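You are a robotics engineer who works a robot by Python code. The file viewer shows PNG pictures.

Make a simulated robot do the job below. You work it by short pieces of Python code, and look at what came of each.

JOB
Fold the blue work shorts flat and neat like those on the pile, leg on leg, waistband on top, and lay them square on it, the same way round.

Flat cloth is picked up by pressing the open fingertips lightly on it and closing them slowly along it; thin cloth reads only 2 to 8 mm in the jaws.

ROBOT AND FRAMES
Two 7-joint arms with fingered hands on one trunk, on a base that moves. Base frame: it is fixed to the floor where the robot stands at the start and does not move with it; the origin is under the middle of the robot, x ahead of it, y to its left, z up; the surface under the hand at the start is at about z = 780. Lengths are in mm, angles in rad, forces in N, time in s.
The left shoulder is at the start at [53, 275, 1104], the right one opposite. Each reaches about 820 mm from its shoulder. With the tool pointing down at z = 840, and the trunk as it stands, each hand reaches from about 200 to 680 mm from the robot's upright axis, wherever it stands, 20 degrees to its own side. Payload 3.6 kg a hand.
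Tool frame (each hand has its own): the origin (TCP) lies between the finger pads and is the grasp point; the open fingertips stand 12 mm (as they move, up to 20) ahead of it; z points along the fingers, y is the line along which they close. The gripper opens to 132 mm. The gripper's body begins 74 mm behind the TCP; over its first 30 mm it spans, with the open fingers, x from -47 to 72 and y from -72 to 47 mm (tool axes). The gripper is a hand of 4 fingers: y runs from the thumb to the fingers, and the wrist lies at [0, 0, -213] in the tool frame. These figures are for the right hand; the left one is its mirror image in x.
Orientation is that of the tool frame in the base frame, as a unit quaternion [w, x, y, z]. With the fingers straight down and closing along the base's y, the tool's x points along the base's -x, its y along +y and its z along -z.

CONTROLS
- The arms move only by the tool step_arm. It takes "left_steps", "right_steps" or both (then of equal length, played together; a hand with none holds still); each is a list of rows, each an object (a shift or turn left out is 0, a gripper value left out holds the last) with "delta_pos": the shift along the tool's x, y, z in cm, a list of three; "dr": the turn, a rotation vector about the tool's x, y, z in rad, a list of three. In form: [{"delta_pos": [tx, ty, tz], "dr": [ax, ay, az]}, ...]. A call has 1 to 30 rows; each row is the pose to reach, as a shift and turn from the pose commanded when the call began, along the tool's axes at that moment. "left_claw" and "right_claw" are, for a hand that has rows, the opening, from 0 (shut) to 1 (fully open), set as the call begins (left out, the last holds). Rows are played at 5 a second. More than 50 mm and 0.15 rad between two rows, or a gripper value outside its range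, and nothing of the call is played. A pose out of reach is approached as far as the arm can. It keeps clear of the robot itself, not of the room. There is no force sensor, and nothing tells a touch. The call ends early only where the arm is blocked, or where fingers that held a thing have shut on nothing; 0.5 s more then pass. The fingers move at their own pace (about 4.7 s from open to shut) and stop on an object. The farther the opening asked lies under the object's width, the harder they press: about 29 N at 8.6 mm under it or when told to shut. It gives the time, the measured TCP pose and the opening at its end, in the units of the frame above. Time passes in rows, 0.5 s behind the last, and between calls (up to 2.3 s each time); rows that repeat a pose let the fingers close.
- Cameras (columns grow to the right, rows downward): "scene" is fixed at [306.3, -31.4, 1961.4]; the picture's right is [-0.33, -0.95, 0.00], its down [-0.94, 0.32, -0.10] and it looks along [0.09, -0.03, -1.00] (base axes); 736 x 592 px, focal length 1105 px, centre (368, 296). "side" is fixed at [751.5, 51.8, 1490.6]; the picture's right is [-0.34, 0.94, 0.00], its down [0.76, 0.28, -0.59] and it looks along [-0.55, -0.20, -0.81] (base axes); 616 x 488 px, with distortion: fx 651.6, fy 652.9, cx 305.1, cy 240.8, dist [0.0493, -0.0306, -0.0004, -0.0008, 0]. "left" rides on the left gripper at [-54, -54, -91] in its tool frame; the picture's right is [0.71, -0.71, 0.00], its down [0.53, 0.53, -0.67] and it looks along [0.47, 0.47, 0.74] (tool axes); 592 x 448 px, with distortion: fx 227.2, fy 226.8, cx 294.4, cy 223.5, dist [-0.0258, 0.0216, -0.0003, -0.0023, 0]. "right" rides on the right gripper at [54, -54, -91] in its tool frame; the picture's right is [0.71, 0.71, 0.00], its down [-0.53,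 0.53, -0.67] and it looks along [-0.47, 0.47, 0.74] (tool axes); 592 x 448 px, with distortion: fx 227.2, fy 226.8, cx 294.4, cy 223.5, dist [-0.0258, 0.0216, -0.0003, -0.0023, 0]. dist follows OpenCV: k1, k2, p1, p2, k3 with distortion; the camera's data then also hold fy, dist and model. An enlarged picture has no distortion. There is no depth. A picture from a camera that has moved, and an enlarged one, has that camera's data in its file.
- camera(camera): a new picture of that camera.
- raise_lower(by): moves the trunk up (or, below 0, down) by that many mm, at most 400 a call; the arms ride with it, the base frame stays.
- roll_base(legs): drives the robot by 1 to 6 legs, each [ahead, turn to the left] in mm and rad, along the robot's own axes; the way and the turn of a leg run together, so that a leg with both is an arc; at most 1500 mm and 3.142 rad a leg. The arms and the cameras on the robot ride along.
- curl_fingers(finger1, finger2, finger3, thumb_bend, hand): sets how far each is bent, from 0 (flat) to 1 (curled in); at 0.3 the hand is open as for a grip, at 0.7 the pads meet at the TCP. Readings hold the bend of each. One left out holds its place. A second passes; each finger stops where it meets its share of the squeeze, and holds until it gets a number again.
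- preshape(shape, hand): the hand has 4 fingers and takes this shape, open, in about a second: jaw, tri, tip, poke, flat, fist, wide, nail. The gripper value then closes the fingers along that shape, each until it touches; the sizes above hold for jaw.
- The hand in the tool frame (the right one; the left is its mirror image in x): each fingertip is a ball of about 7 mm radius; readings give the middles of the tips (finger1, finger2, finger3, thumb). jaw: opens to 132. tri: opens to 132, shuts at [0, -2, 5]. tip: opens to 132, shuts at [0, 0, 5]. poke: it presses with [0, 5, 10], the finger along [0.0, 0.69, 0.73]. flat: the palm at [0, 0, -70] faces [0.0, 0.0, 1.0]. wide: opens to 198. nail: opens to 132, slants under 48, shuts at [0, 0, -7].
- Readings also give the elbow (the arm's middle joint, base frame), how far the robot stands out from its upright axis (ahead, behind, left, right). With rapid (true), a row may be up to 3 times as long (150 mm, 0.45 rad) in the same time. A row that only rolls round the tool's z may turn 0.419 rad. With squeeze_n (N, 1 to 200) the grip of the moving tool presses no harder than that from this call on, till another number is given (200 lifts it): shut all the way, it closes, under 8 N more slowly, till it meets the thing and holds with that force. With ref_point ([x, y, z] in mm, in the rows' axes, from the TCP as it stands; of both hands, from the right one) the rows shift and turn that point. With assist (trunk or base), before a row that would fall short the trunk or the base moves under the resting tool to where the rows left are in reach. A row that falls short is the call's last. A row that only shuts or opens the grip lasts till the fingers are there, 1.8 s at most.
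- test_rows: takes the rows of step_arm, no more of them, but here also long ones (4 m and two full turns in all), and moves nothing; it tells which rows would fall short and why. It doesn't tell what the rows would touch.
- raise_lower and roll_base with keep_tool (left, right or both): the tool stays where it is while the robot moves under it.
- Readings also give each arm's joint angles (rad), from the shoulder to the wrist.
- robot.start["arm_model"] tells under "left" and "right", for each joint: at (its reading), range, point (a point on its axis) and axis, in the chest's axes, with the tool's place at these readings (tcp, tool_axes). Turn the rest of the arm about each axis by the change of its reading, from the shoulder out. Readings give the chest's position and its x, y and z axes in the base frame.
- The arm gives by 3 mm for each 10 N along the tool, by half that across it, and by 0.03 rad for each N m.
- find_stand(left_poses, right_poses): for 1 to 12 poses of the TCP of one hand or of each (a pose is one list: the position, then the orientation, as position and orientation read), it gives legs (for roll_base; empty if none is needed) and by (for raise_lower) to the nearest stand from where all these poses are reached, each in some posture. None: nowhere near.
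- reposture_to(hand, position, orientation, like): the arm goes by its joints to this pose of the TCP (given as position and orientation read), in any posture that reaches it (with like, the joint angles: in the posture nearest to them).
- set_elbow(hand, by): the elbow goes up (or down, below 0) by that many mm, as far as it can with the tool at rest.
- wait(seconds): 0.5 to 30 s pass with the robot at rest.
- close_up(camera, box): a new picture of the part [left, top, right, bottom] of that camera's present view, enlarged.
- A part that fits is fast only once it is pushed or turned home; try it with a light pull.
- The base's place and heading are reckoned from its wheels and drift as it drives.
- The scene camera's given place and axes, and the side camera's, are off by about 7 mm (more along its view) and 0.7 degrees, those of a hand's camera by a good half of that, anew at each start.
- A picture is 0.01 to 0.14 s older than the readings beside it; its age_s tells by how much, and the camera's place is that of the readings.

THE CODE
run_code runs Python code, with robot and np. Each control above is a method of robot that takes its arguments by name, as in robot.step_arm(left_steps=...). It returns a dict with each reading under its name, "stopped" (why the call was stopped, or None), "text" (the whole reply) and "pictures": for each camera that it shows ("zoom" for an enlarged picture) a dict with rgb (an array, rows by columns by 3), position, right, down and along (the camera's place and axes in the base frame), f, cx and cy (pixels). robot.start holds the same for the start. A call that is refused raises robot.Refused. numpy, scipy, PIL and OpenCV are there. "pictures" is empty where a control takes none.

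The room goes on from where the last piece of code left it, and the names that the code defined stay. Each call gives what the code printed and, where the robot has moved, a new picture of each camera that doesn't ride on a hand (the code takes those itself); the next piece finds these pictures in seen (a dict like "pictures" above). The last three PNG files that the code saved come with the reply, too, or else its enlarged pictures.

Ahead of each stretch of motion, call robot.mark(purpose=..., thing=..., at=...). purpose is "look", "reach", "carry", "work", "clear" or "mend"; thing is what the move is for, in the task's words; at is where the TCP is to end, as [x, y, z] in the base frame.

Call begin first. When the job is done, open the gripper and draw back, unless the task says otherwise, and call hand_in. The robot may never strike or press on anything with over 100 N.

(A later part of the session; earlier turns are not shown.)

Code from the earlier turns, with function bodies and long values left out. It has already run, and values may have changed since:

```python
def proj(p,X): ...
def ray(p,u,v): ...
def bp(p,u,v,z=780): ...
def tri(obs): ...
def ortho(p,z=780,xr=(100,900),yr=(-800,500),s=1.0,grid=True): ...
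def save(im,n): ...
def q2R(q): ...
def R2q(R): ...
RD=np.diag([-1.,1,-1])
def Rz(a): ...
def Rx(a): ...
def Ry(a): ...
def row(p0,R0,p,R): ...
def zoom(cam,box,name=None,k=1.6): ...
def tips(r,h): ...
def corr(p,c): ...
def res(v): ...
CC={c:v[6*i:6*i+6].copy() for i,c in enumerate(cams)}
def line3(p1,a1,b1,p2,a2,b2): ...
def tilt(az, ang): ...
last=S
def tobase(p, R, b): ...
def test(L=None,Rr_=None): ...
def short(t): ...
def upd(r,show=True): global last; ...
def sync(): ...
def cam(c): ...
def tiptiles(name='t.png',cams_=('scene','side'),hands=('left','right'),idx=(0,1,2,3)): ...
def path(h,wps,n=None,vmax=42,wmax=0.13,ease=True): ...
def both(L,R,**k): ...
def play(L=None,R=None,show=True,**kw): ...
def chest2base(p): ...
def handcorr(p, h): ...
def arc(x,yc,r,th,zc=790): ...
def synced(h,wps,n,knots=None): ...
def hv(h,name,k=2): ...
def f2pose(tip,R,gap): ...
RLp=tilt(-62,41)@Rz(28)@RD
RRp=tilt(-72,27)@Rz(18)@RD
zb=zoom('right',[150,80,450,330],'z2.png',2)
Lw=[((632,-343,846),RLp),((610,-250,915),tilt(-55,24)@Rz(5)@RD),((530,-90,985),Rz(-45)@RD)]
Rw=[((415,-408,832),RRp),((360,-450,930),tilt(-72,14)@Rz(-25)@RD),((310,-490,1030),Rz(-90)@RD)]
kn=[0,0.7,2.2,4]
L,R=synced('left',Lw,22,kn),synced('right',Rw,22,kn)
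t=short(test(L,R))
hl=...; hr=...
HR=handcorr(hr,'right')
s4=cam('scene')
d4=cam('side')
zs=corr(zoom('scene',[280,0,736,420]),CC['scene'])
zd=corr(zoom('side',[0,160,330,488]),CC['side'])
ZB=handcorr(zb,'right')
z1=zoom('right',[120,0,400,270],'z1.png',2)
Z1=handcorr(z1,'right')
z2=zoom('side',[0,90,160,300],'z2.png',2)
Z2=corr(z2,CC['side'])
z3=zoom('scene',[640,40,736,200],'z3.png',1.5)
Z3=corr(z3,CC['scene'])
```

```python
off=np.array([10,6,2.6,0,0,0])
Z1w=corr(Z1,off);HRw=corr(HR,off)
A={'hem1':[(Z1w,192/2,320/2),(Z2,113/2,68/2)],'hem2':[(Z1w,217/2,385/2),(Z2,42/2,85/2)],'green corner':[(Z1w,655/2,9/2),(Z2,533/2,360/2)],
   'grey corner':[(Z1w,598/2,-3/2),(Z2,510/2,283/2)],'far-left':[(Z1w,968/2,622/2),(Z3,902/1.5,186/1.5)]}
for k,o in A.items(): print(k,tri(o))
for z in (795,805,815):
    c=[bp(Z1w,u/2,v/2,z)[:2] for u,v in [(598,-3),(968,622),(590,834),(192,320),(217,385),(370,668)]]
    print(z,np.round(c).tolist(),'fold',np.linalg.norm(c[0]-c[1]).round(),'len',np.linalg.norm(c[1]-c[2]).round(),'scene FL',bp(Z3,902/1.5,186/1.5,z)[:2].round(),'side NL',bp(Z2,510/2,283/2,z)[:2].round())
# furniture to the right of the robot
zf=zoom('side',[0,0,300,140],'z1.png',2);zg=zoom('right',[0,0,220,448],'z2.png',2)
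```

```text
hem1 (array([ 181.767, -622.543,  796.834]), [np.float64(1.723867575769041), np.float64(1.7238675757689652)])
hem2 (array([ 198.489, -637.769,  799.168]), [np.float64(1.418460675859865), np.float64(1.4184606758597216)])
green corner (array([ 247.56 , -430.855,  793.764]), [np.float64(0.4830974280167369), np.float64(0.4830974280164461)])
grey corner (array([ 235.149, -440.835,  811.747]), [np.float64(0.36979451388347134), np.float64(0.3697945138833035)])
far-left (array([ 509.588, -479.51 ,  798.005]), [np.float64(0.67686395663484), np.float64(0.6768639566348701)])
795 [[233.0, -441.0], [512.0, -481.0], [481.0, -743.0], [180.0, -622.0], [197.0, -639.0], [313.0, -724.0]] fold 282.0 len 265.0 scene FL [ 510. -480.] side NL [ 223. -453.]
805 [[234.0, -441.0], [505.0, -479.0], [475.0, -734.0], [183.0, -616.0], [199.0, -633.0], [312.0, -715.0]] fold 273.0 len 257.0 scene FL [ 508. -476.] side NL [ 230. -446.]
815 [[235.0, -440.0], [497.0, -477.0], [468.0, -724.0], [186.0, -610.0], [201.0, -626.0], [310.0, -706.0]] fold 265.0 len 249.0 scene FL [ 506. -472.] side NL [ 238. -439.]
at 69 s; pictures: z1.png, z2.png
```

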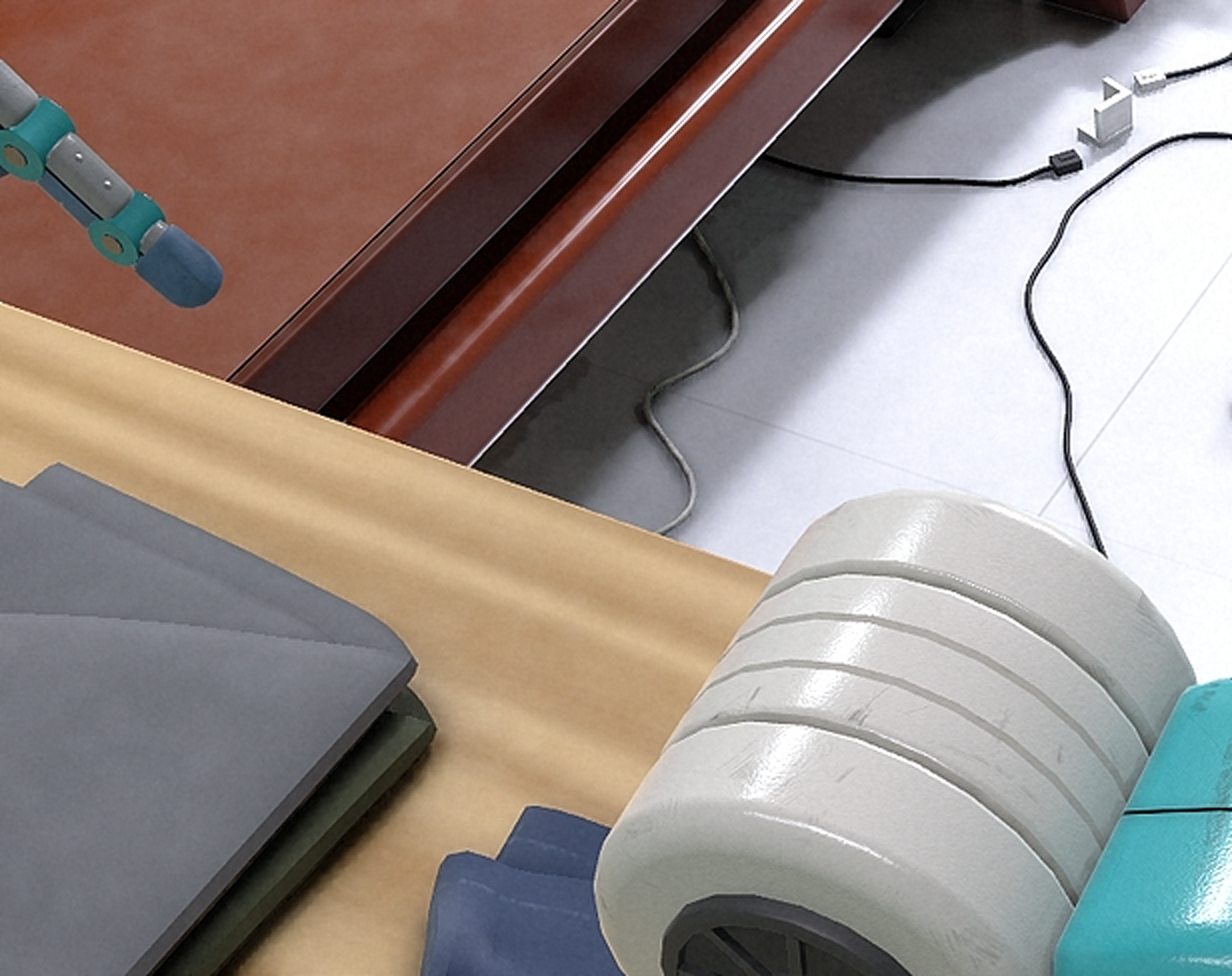

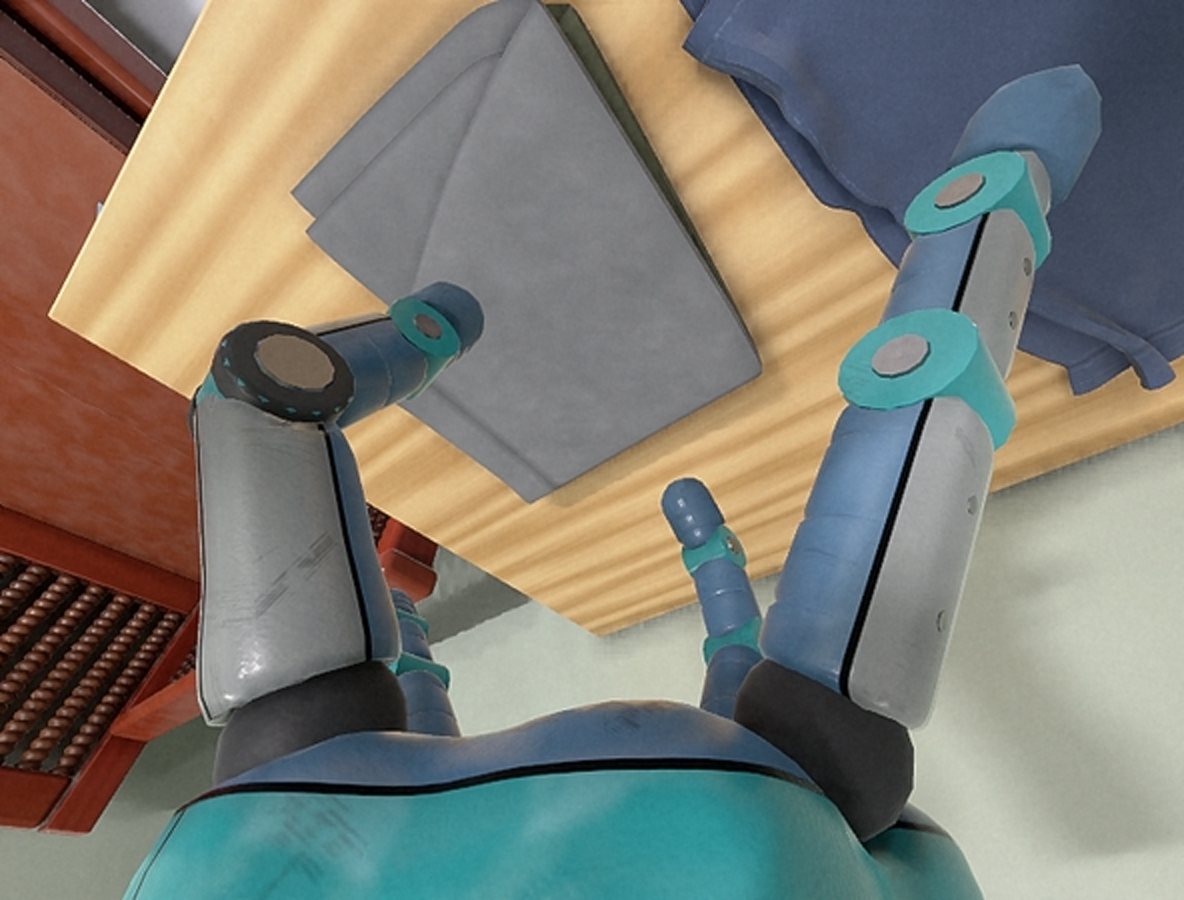

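```python
print('floor things',[bp(d4,u,v,0).round() for u,v in [(322,80),(272,135),(270,25)]],'bench',[bp(d4,u,v,z).round() for u,v,z in [(115,113,300),(215,0,300),(115,113,450)]])
GL=np.array([476,-120,795.]);GR=np.array([471,-338,792.]);RG=Rz(89)@RD
print('pick',short(test([((500,-105,900),Rz(25)@RD),(GL+[0,0,40],RG),(GL,RG)],[((400,-420,920),Rz(0)@RD),(GR+[0,0,40],RG),(GR,RG)])))
ang=-7.8; ex=Rz(ang)@np.array([1.,0,0]); ey=Rz(ang)@np.array([0,1.,0])
FLw=np.array([506,-478,0.])
def lay(s,h,t,wid=221,inset=25,back=28):
    # s: how far right of the final place, h: TCP height, t: lean of the fingers to the right
    c=FLw-ex*inset-ey*(back+s)+[0,0,h]; R=tilt(ang-90,t)@Rz(ang)@RD
    return (c,R),(c-ex*wid,R)
import itertools
def okfor(b,seq):
    Ls=[tobase(*a,b) for a,c in seq];Rs=[tobase(*c,b) for a,c in seq]
    try: return short(test(Ls,Rs))
    except Exception as e: return 'ref '+str(e)[:100]
for b in [(-20,-100,-50),(-25,-130,-50),(-25,-130,-58),(-28,-170,-45),(-28,-170,-52),(-32,-220,-40),(-32,-220,-48),(-38,-280,-35),(-38,-280,-42)]:
    for t0,t1 in [(70,45),(55,40)]:
        seq=[lay(120,1120,t0*0.7),lay(235,1070,t0),lay(120,935,(t0+t1)/2),lay(0,828,t1)]
        print(b,t0,t1,okfor(b,seq)[:260].replace('would fall short','short'))
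```

```text
floor things [array([-914., -488.,    0.]), array([-616., -555.,    0.]), array([-1134.,  -764.,     0.])] bench [array([-279., -846.,  300.]), array([-812., -801.,  300.]), array([-150., -733.,  450.])]
pick every row is in reach
(-20, -100, -50) 70 45 left hand short: row 2 (row 2: the arm is stretched; short by 42.0 mm and 0.122 rad; another posture of the arm reaches the last pose; with assist the robot looks for a place from which the rows are in reach)
(-20, -100, -50) 55 40 left hand short: row 1, 2, 3 (row 1: the arm is stretched; short by 16.0 mm and 0.052 rad; another posture of the arm reaches the last pose; with assist the robot looks for a place from which the rows are in reach)
(-25, -130, -50) 70 45 every row is in reach
(-25, -130, -50) 55 40 left hand short: row 2 (row 2: the arm is stretched; short by 58.0 mm and 0.14 rad; another posture of the arm reaches the last pose; with assist the robot looks for a place from which the rows are in reach)
(-25, -130, -58) 70 45 right hand short: row 4 (row 4: the arm would meet the robot's body; short by 90.0 mm and 0.14 rad; the last pose is in reach with the trunk moved by -250.0 mm; with assist the robot looks for a place from which the row
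(-25, -130, -58) 55 40 right hand short: row 4 (row 4: the arm would meet the robot's body; short by 69.0 mm and 0.052 rad; the last pose is in reach with the trunk moved by -250.0 mm; with assist the robot looks for a place from which the ro
(-28, -170, -45) 70 45 every row is in reach
(-28, -170, -45) 55 40 left hand short: row 2 (row 2: the arm is stretched; short by 23.0 mm and 0.052 rad; another posture of the arm reaches the last pose; with assist the robot looks for a place from which the rows are in reach)
(-28, -170, -52) 70 45 right hand short: row 4 (row 4: the arm would meet the robot's body; short by 59.0 mm and 0.087 rad; the last pose is in reach with the trunk moved by -250.0 mm; with assist the robot looks for a place from which the ro
(-28, -170, -52) 55 40 right hand short: row 4 (row 4: the arm would meet the robot's body; short by 40.0 mm and 0.035 rad; the last pose is in reach with the trunk moved by -250.0 mm; with assist the robot looks for a place from which the ro
(-32, -220, -40) 70 45 right hand short: row 4 (row 4: the arm would meet the robot's body; short by 20.0 mm and 0.035 rad; another posture of the arm reaches the last pose; with assist the robot looks for a place from which the rows are in r
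(-32, -220, -40) 55 40 every row is in reach
(-32, -220, -48) 70 45 right hand short: row 4 (row 4: the arm would meet the robot's body; short by 119.0 mm and 0.175 rad; the last pose is in reach with the trunk moved by -250.0 mm; with assist the robot looks for a place from which the r
(-32, -220, -48) 55 40 right hand short: row 4 (row 4: the arm would meet the robot's body; short by 79.0 mm and 0.07 rad; the last pose is in reach with the trunk moved by -250.0 mm; with assist the robot looks for a place from which the row
(-38, -280, -35) 70 45 right hand short: row 4 (row 4: the arm would meet the robot's body; short by 90.0 mm and 0.14 rad; the last pose is in reach with the trunk moved by -250.0 mm; with assist the robot looks for a place from which the row
(-38, -280, -35) 55 40 right hand short: row 4 (row 4: the arm would meet the robot's body; short by 60.0 mm and 0.052 rad; the last pose is in reach with the trunk moved by -200.0 mm; with assist the robot looks for a place from which the ro
(-38, -280, -42) 70 45 right hand short: row 3, 4 (row 3: the arm would meet the robot's body; short by 44.0 mm and 0.052 rad; no clear posture reaches the last pose from here; it does with the tool turned by [0.524, 0.017, 0.0] rad about the
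(-38, -280, -42) 55 40 right hand short: row 4 (row 4: the arm would meet the robot's body; short by 110.0 mm and 0.087 rad; the last pose is in reach with the trunk moved by -300.0 mm; with assist the robot looks for a place from which the r
at 69 s; pictures: scene, side
```

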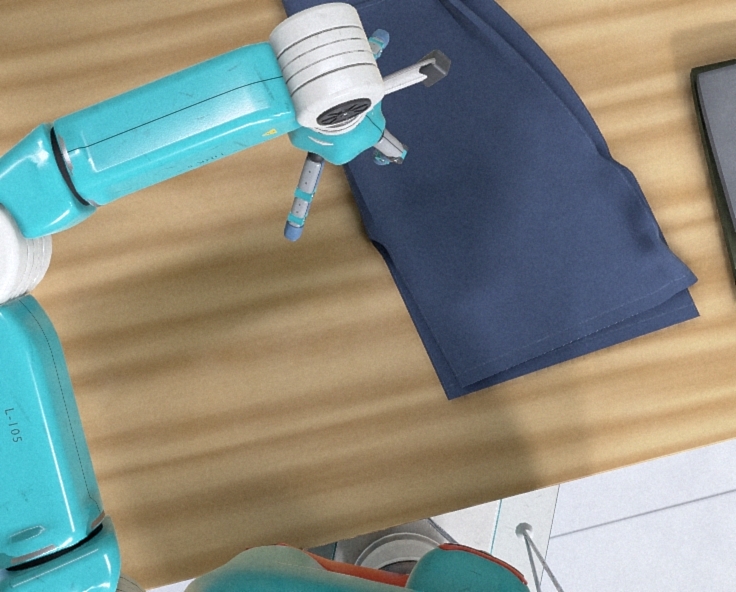

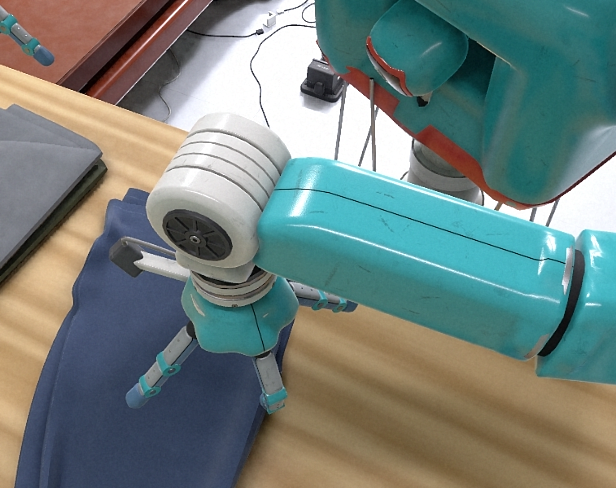

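```python
gq=62
Lw=[((500,-108,900),Rz(30)@RD),(GL+[0,0,32],RG)]
Rw=[((395,-415,925),Rz(0)@RD),(GR+[0,0,33],RG)]
L,R=synced('left',Lw,28,[0,1.1,2]),synced('right',Rw,28)
t=short(test(L,R));print(t)
if t.startswith('every'):
    robot.mark(purpose='reach',thing='cross-fold line of the blue work shorts',at=[float(x) for x in GR])
    r=play(L,R,left_claw=gq/132,right_claw=gq/132)
    hl=hv('left','l.png');hr=hv('right','r.png')
    save(np.hstack([ortho(handcorr(hl,'left'),z=789,xr=(330,630),yr=(-260,-20),s=2.5),ortho(handcorr(hr,'right'),z=784,xr=(330,630),yr=(-440,-200),s=2.5)]),'o1.png')
```

```text
every row is in reach
t 75.0 stopped None base [7.2, 29.5, -0.566] chest [15.9, 16.8, 1081.8]
  left [475.2, -118.8, 828.7] [-0.001, -0.7, 0.714, 0.002] gap 61.6 tips [[-94.7, 0.1, -7.0], [-0.8, 37.9, 5.7], [93.1, 0.0, -7.0], [0.1, -38.0, 6.5]] bend [0.07, 0.51, 0.08, 0.52] 
    q [1.541, 0.75, -1.491, 1.66, -1.538, 1.339, 1.756] elb [503.1, 162.0, 1109.1]
  right [471.2, -337.8, 825.0] [-0.001, -0.702, 0.712, 0.001] gap 61.6 tips [[93.0, -0.1, -5.7], [-0.3, 36.7, 5.8], [-95.0, 0.0, -8.3], [0.4, -37.8, 5.4]] bend [0.08, 0.51, 0.06, 0.51] 
    q [1.56, 0.257, -1.354, 0.735, 1.578, -1.461, -2.916] elb [184.9, -369.1, 1072.2]
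left err [-0.8  1.2  1.7] rot [ 0.001  0.004 -0.002] gap 61.6
right err [0.2 0.2 0. ] rot [0.    0.003 0.003] gap 61.6
at 75 s; pictures: scene, side, l.png, r.png, o1.png
```

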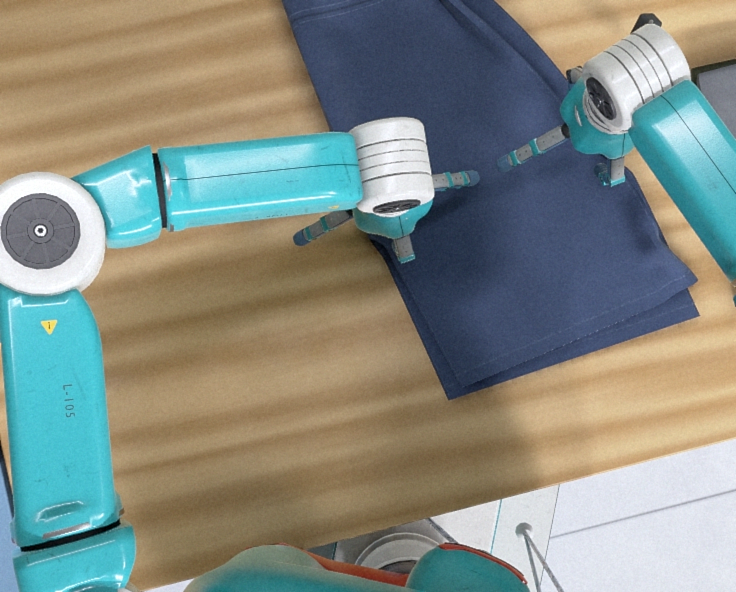

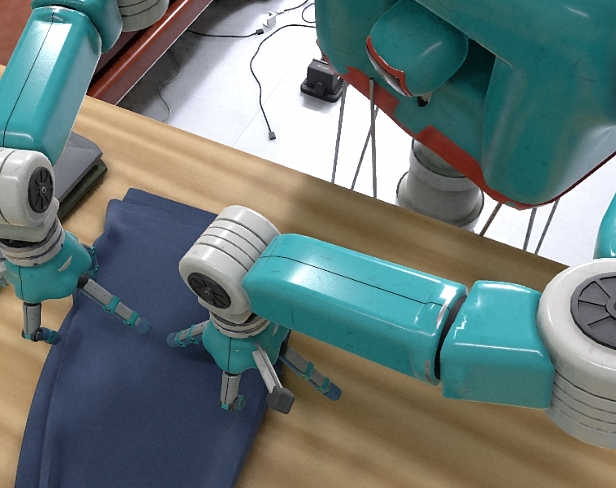

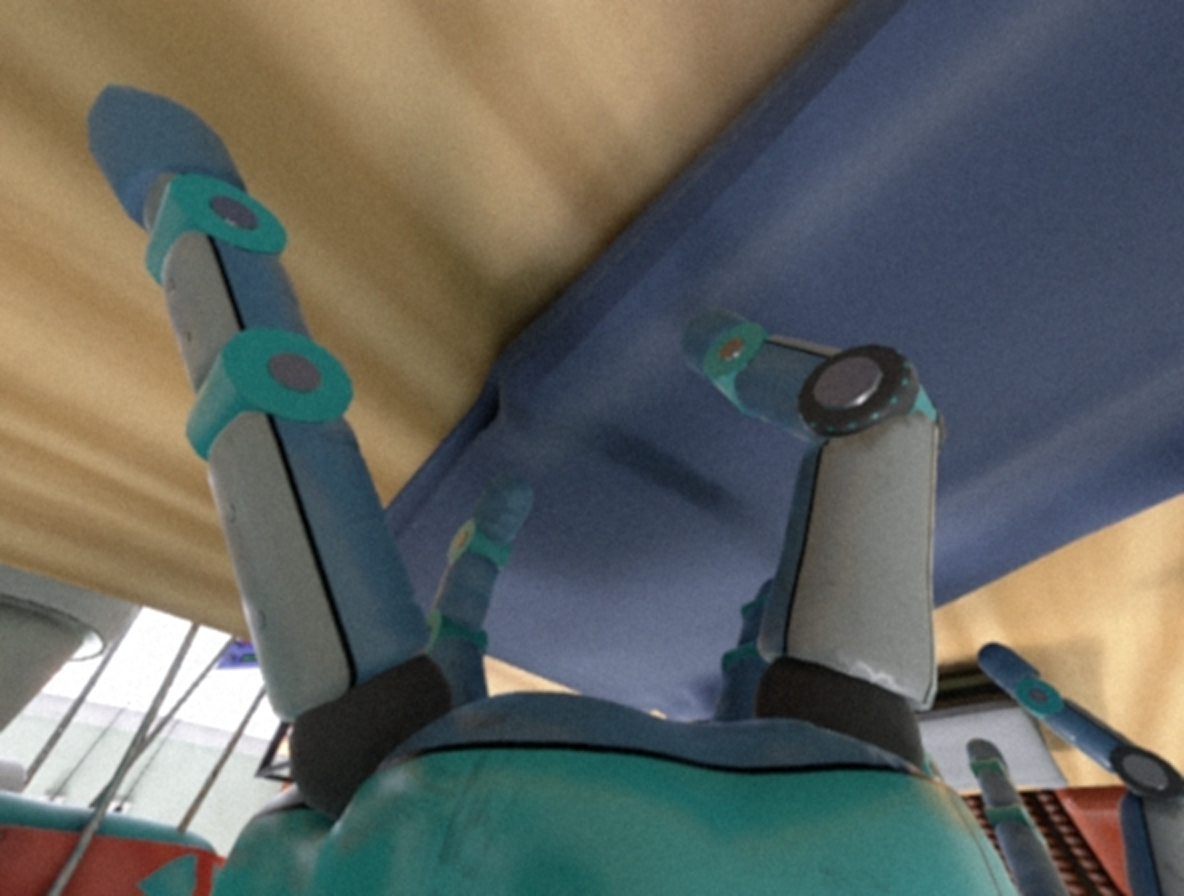

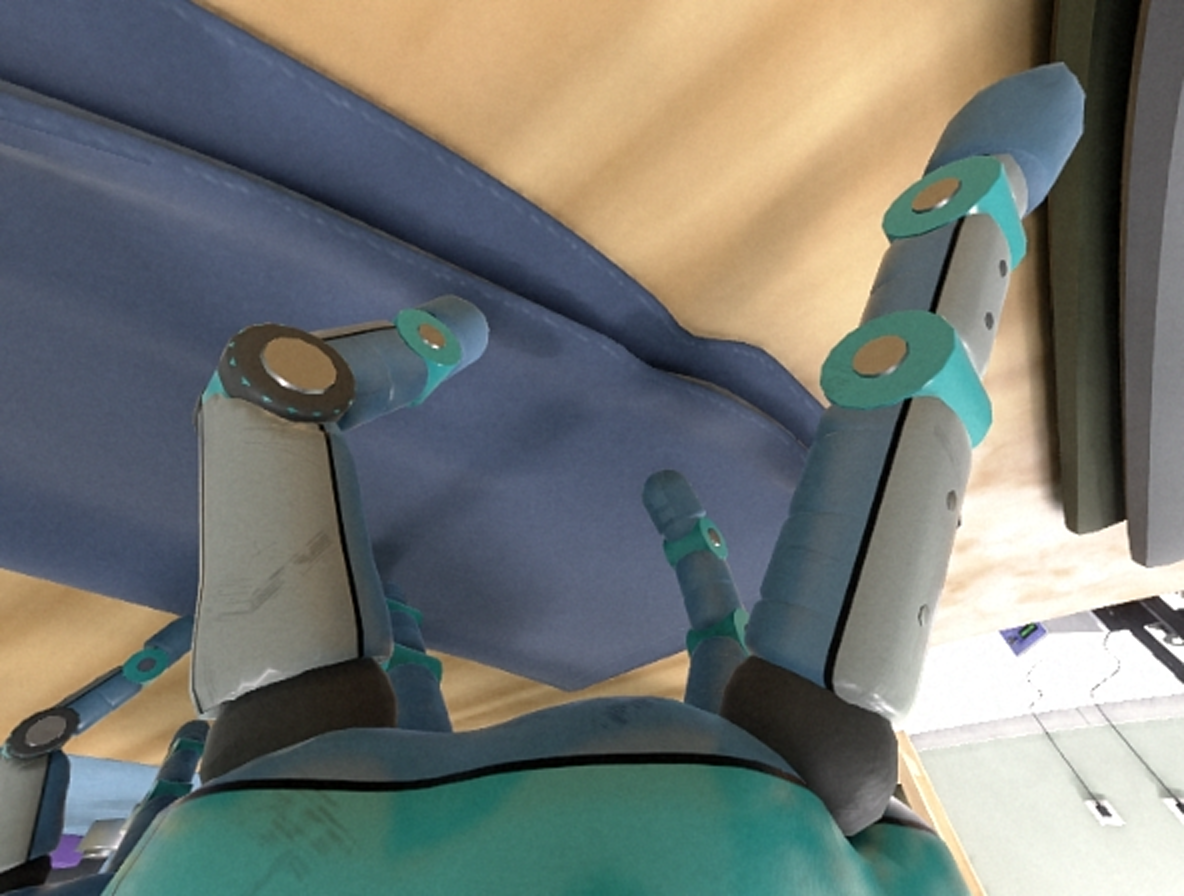

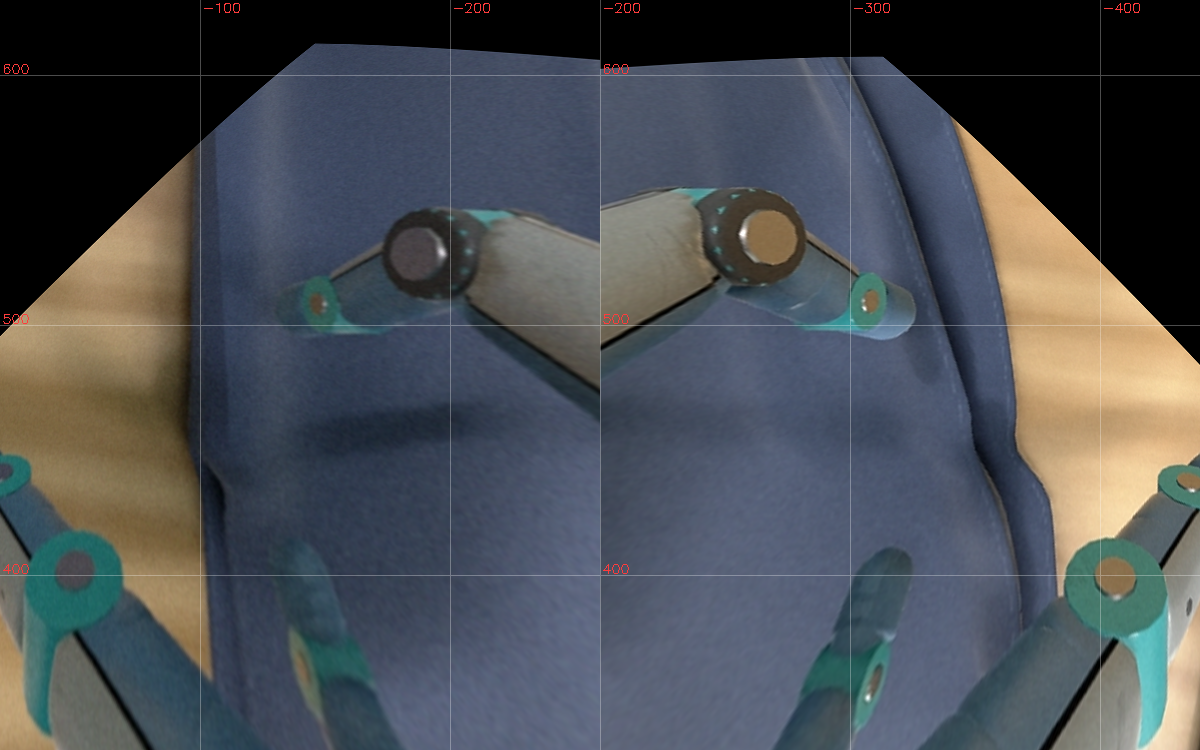

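```python
GL=np.array([474,-119,0.]);GR=np.array([473,-329,0.]);RGL=Rz(97)@RD;RGR=Rz(89)@RD
zl,zr=797,794
r=play(synced('left',[(GL+[0,0,812],RGL),(GL+[0,0,zl],RGL)],6),synced('right',[(GR+[0,0,809],RGR),(GR+[0,0,zr],RGR)],6),show=False)
for k in range(3):
    el=last['left_position'][2]-zl-1.8; er=last['right_position'][2]-zr
    print('give',round(el,1),round(er,1))
    dl=0 if el>2.2 else min(3,3-el+ (1 if el<0.6 else 0)); dr=0 if er>2.2 else min(3,3-er+(1 if er<0.6 else 0))
    if dl==0 and dr==0: break
    zl-=dl;zr-=dr
    r=play([(GL+[0,0,zl],RGL)],[(GR+[0,0,zr],RGR)],show=False)
print(zl,zr,last['left_position'],last['right_position'])
za=zoom('left',[182,110,412,300],'z1.png',2);zb=zoom('right',[180,100,420,300],'z2.png',2)
```

```text
left err [-0.9  0.8  2.7] rot [-0.001 -0.001  0.001] gap 61.6
right err [-0.3  0.6  0. ] rot [0.001 0.004 0.002] gap 61.6
give 0.9 0.0
left err [-1.1  0.8  3.8] rot [-0.001 -0.004  0.001] gap 61.9
right err [-0.2  0.2  0.4] rot [0.    0.003 0.002] gap 61.6
give 2.0 0.4
left err [-1.3  0.7  4.7] rot [-0.004 -0.002 -0.001] gap 62.3
right err [0.1 0.  1.2] rot [0.    0.003 0.002] gap 61.9
give 2.9 1.2
left err [-1.1  0.8  4.6] rot [-0.004 -0.002  0.001] gap 62.3
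right err [-0.2  0.1  2.7] rot [0.    0.003 0.   ] gap 62.3
793.9000000000001 786.2 [472.9, -118.2, 798.5] [472.8, -328.9, 788.9]
at 78 s; pictures: scene, side, z1.png, z2.png
```

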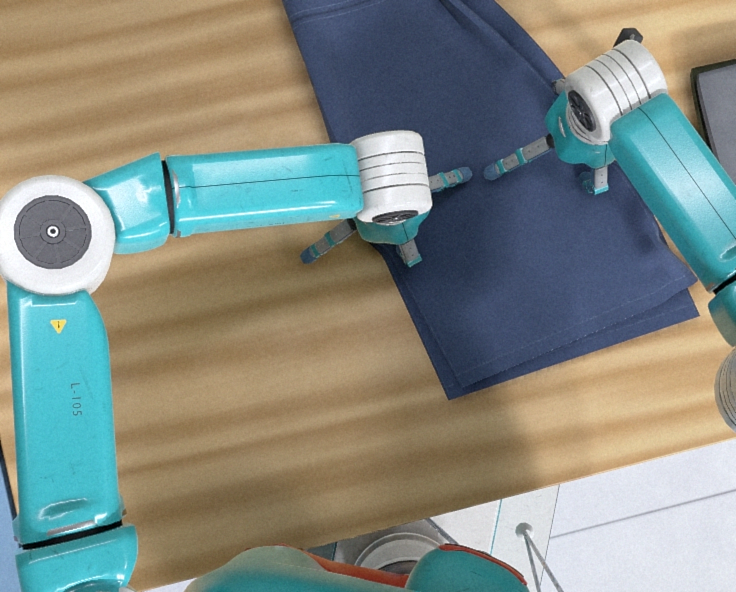

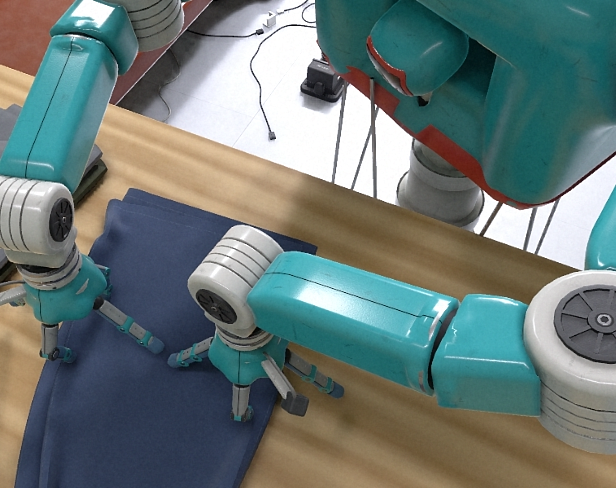

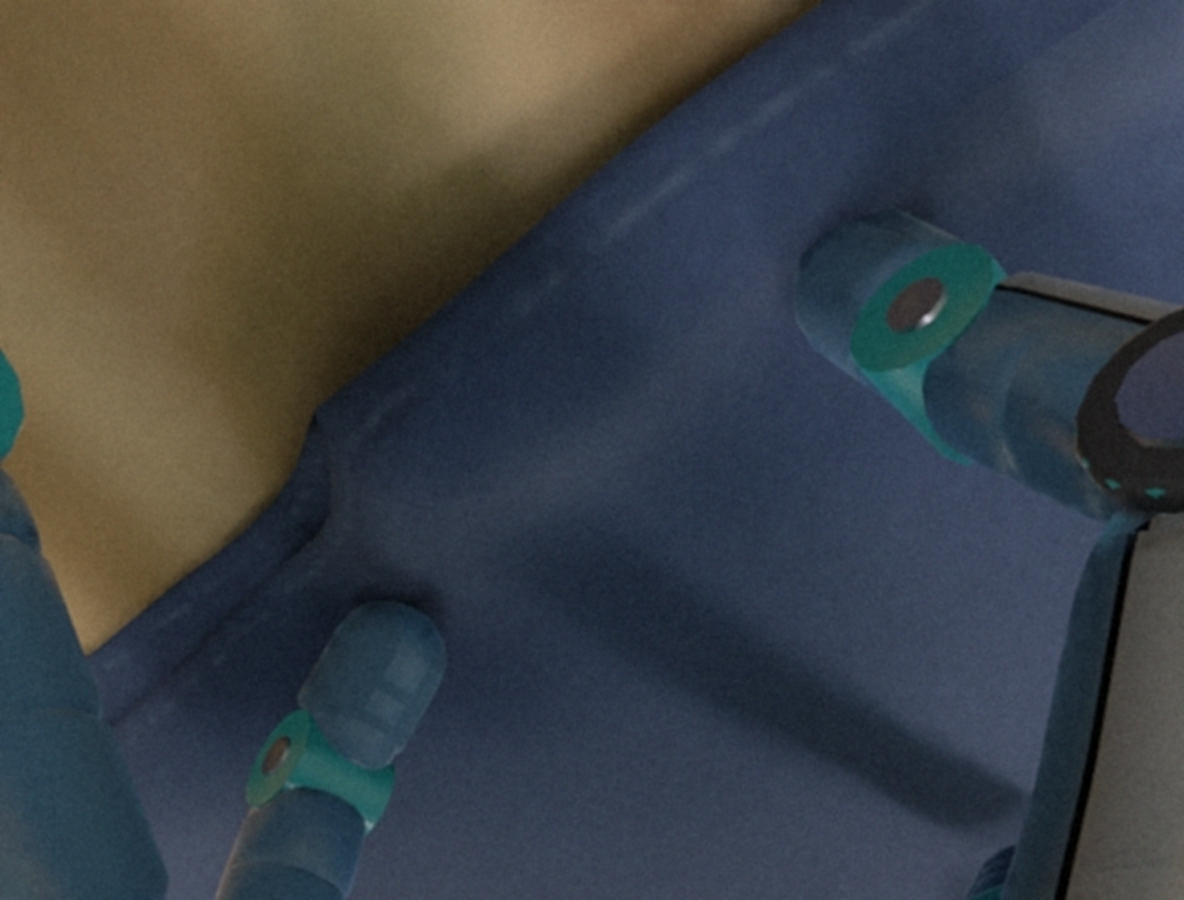

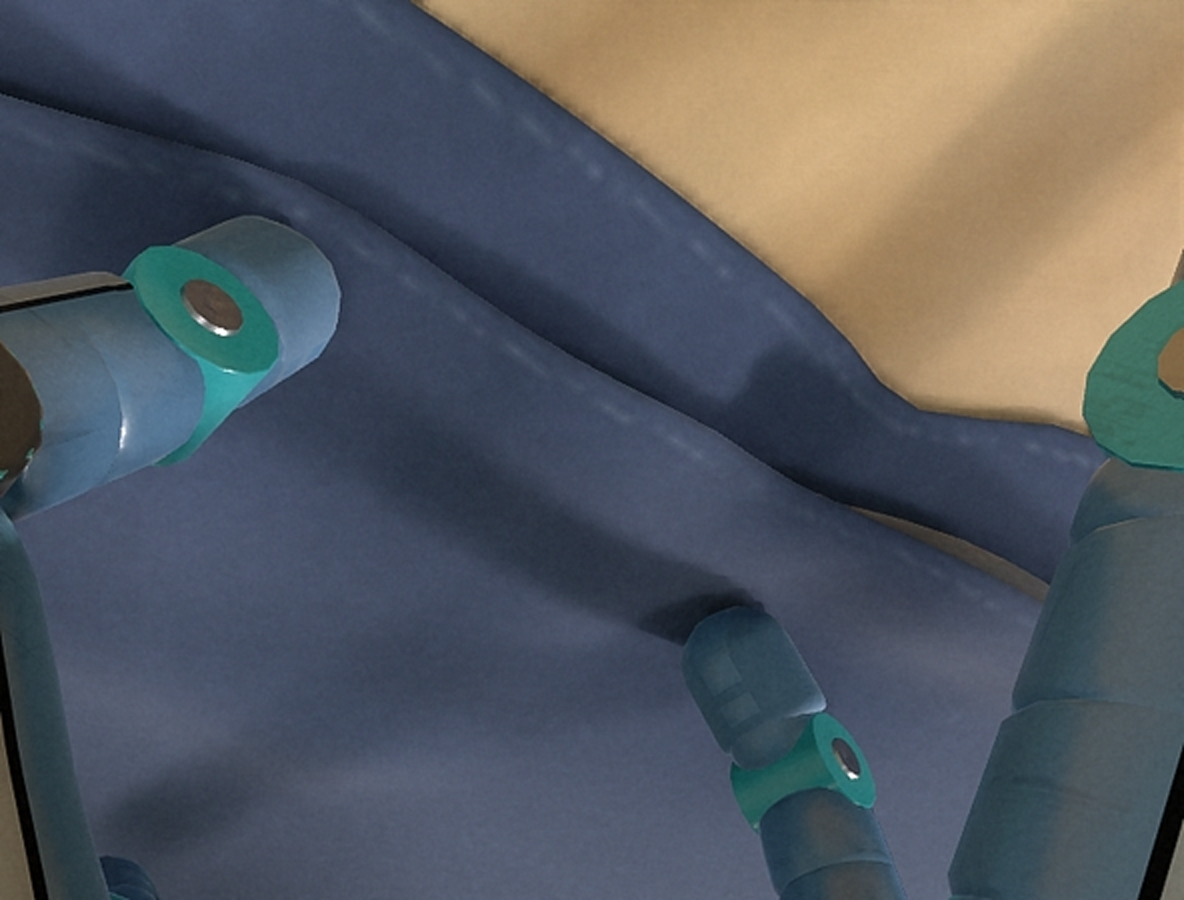

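```python
robot.mark(purpose='work',thing='pinch the blue work shorts along the cross-fold line',at=[473,-329,789])
r=play([(GL+[0,0,zl],RGL)]*6,[(GR+[0,0,zr],RGR)]*6,left_claw=26/132,right_claw=26/132)
za=zoom('left',[182,110,412,300],'z1.png',2);zb=zoom('right',[180,100,420,300],'z2.png',2)
```

```text
t 80.8 stopped None base [7.2, 29.5, -0.566] chest [15.4, 17.2, 1081.5]
  left [473.2, -118.7, 797.8] [0.0, 0.749, -0.663, 0.002] gap 17.1 tips [[-90.6, 0.1, -5.4], [0.3, 13.1, 3.5], [91.3, -0.5, -5.1], [-0.2, -9.8, 3.6]] bend [0.11, 0.67, 0.1, 0.66] 
    q [1.496, 0.724, -1.518, 1.646, -1.593, 1.292, 1.909] elb [502.9, 159.0, 1092.0]
  right [472.7, -329.0, 788.0] [-0.001, -0.702, 0.713, 0.001] gap 17.9 tips [[91.4, 0.4, -4.5], [0.0, 13.0, 3.2], [-90.5, -0.4, -4.5], [0.5, -10.4, 4.2]] bend [0.11, 0.67, 0.1, 0.65] 
    q [1.51, 0.192, -1.363, 0.663, 1.543, -1.408, -2.932] elb [188.0, -354.0, 1051.1]
left err [-0.8  0.3  3.9] rot [-0.003 -0.003 -0.001] gap 17.1
right err [-0.3  0.   1.8] rot [0.    0.003 0.002] gap 17.9
at 81 s; pictures: scene, side, z1.png, z2.png
```

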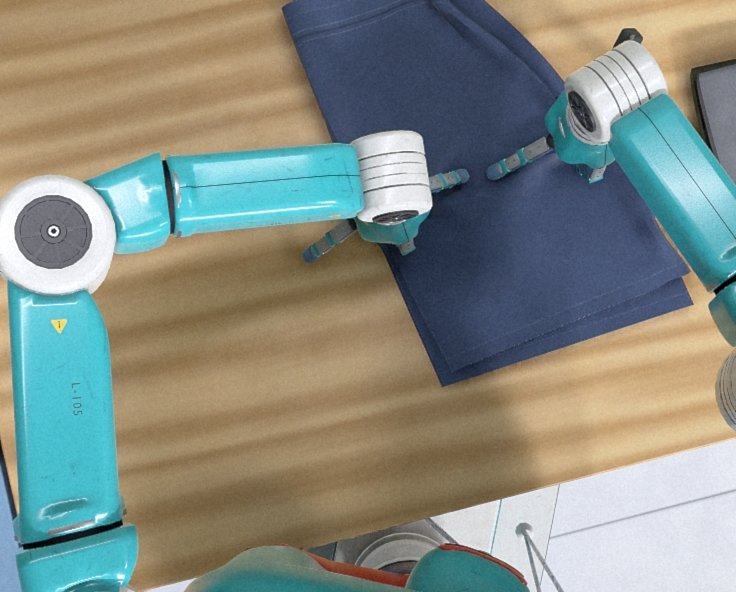

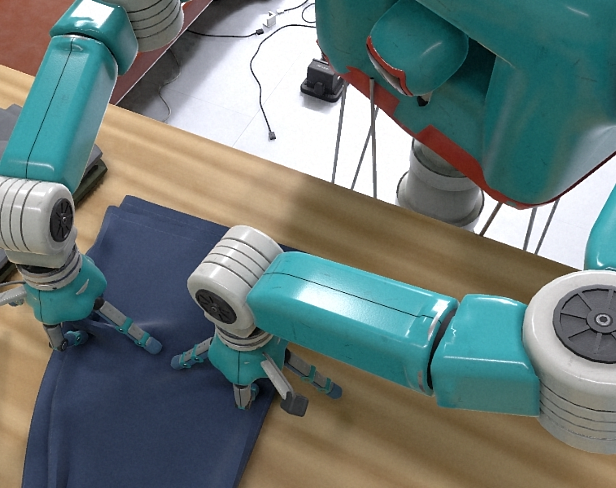

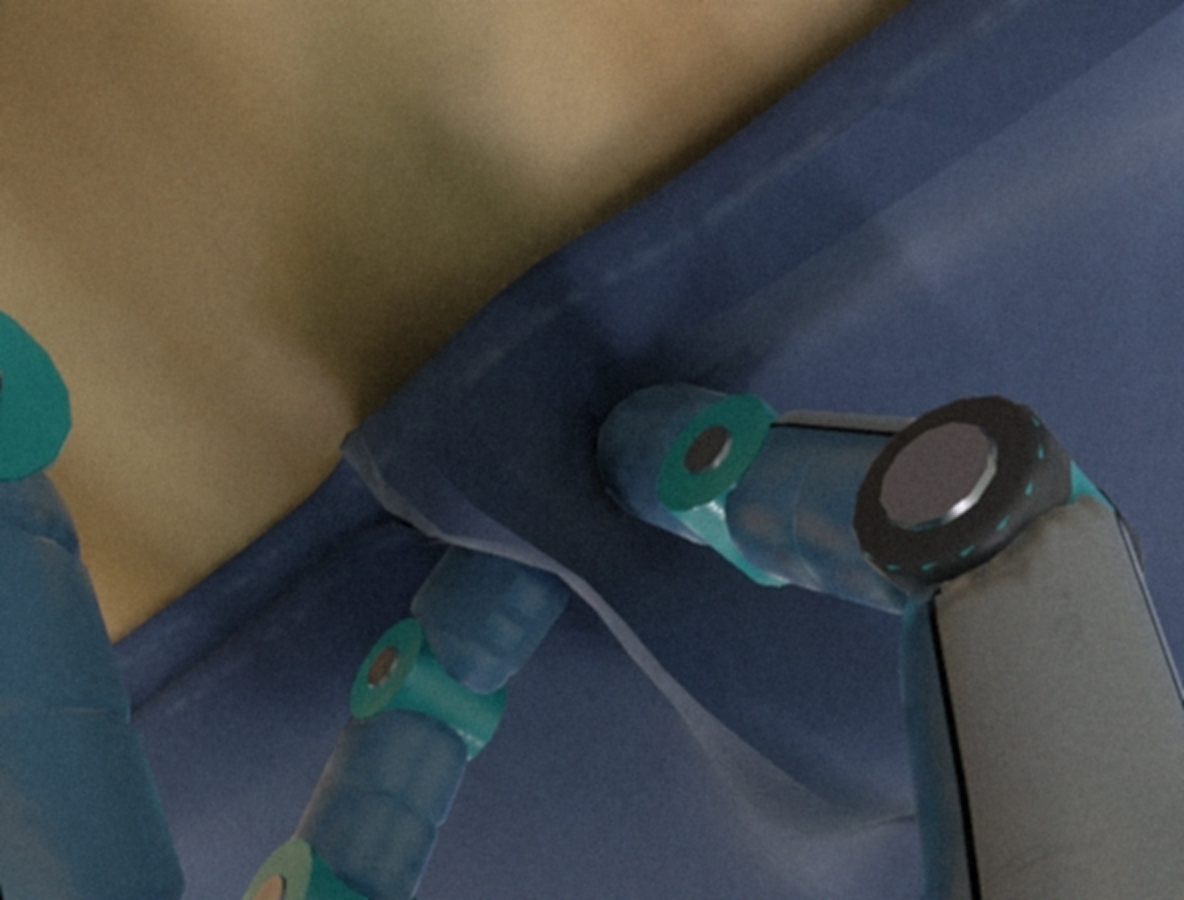

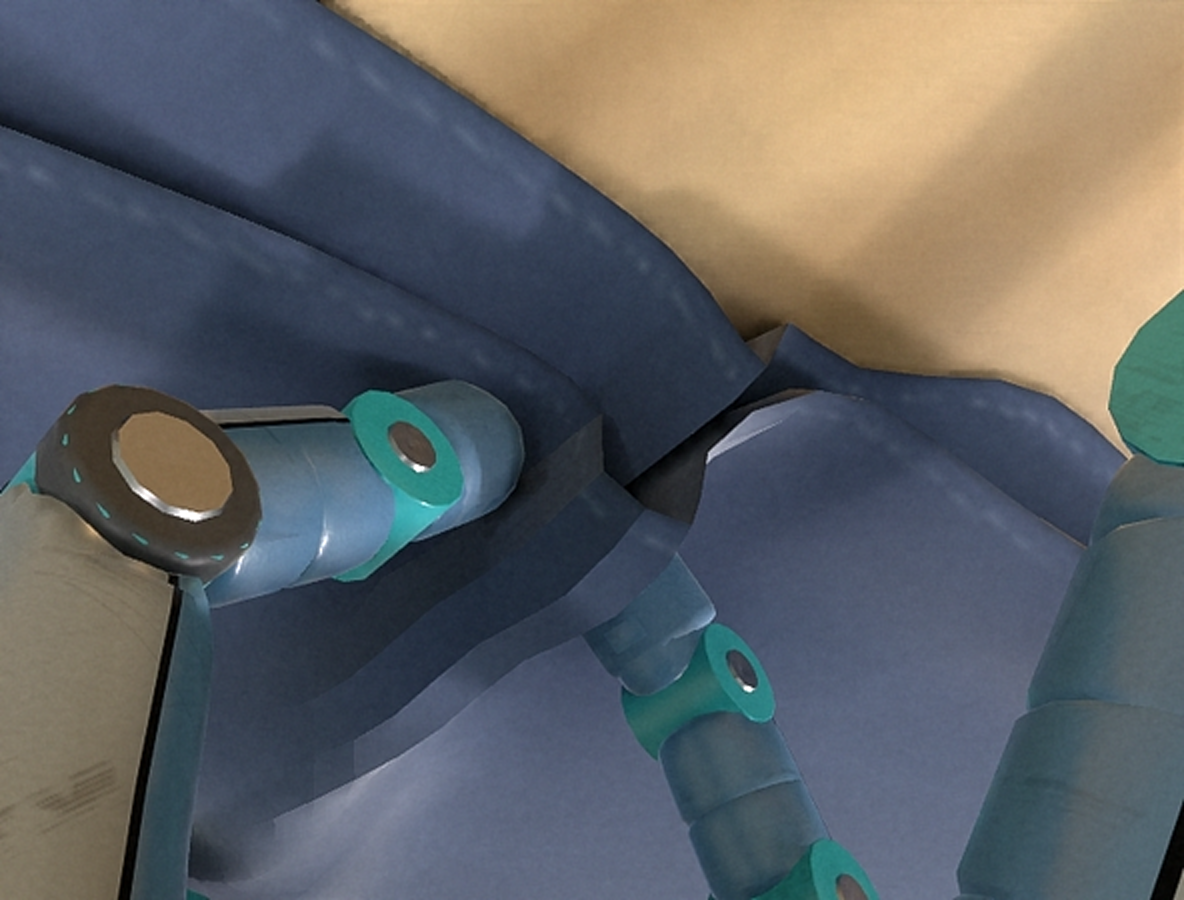

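```python
r=play([(GL+[0,0,zl],RGL)]*5,[(GR+[0,0,zr],RGR)]*5,left_claw=0,right_claw=0,show=False)
print(last['left_fingertips'],last['right_fingertips'])
robot.mark(purpose='carry',thing='blue work shorts, lifted at the cross-fold line',at=[468,-329,850])
r=play(synced('left',[(GL+[-3,0,858],RGL)],7),synced('right',[(GR+[-3,0,850],RGR)],7))
hl=hv('left','l.png');hr=hv('right','r.png');zb=zoom('right',[180,100,420,300],'z2.png',2)
```

```text
left err [-0.7  0.1  3.7] rot [-0.005 -0.003 -0.001] gap 15.6
right err [-0.3  0.2  1.5] rot [0.001 0.001 0.002] gap 16.0
[[-75.8, 0.0, 3.8], [0.3, 9.0, 1.7], [80.9, -0.3, 1.0], [0.3, -7.8, 2.4]] [[80.2, 0.3, 0.6], [0.1, 6.8, 1.5], [-77.3, -1.0, 3.6], [-0.2, -8.5, 2.5]]
t 84.8 stopped None base [7.2, 29.5, -0.566] chest [15.3, 17.3, 1086.5]
  left [470.2, -118.7, 860.4] [0.0, 0.749, -0.663, 0.001] gap 15.2 tips [[-74.9, -0.3, 4.0], [0.3, 9.0, 1.7], [76.0, 0.3, 3.6], [0.3, -7.8, 2.4]] bend [0.28, 0.71, 0.27, 0.67] 
    q [1.585, 0.771, -1.473, 1.689, -1.497, 1.37, 1.915] elb [501.9, 165.0, 1130.2]
  right [469.9, -328.7, 850.6] [-0.001, -0.702, 0.713, 0.001] gap 15.6 tips [[74.9, 0.1, 3.8], [0.1, 6.8, 1.5], [-76.7, -0.2, 4.2], [-0.2, -8.5, 2.5]] bend [0.28, 0.72, 0.27, 0.66] 
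    q [1.592, 0.276, -1.353, 0.785, 1.599, -1.485, -2.875] elb [183.9, -371.0, 1090.1]
left err [-0.8  0.3  2.4] rot [-0.001 -0.001 -0.001] gap 15.2
right err [-0.1  0.3  0.6] rot [0.    0.003 0.002] gap 15.6
at 85 s; pictures: scene, side, l.png, r.png, z2.png
```

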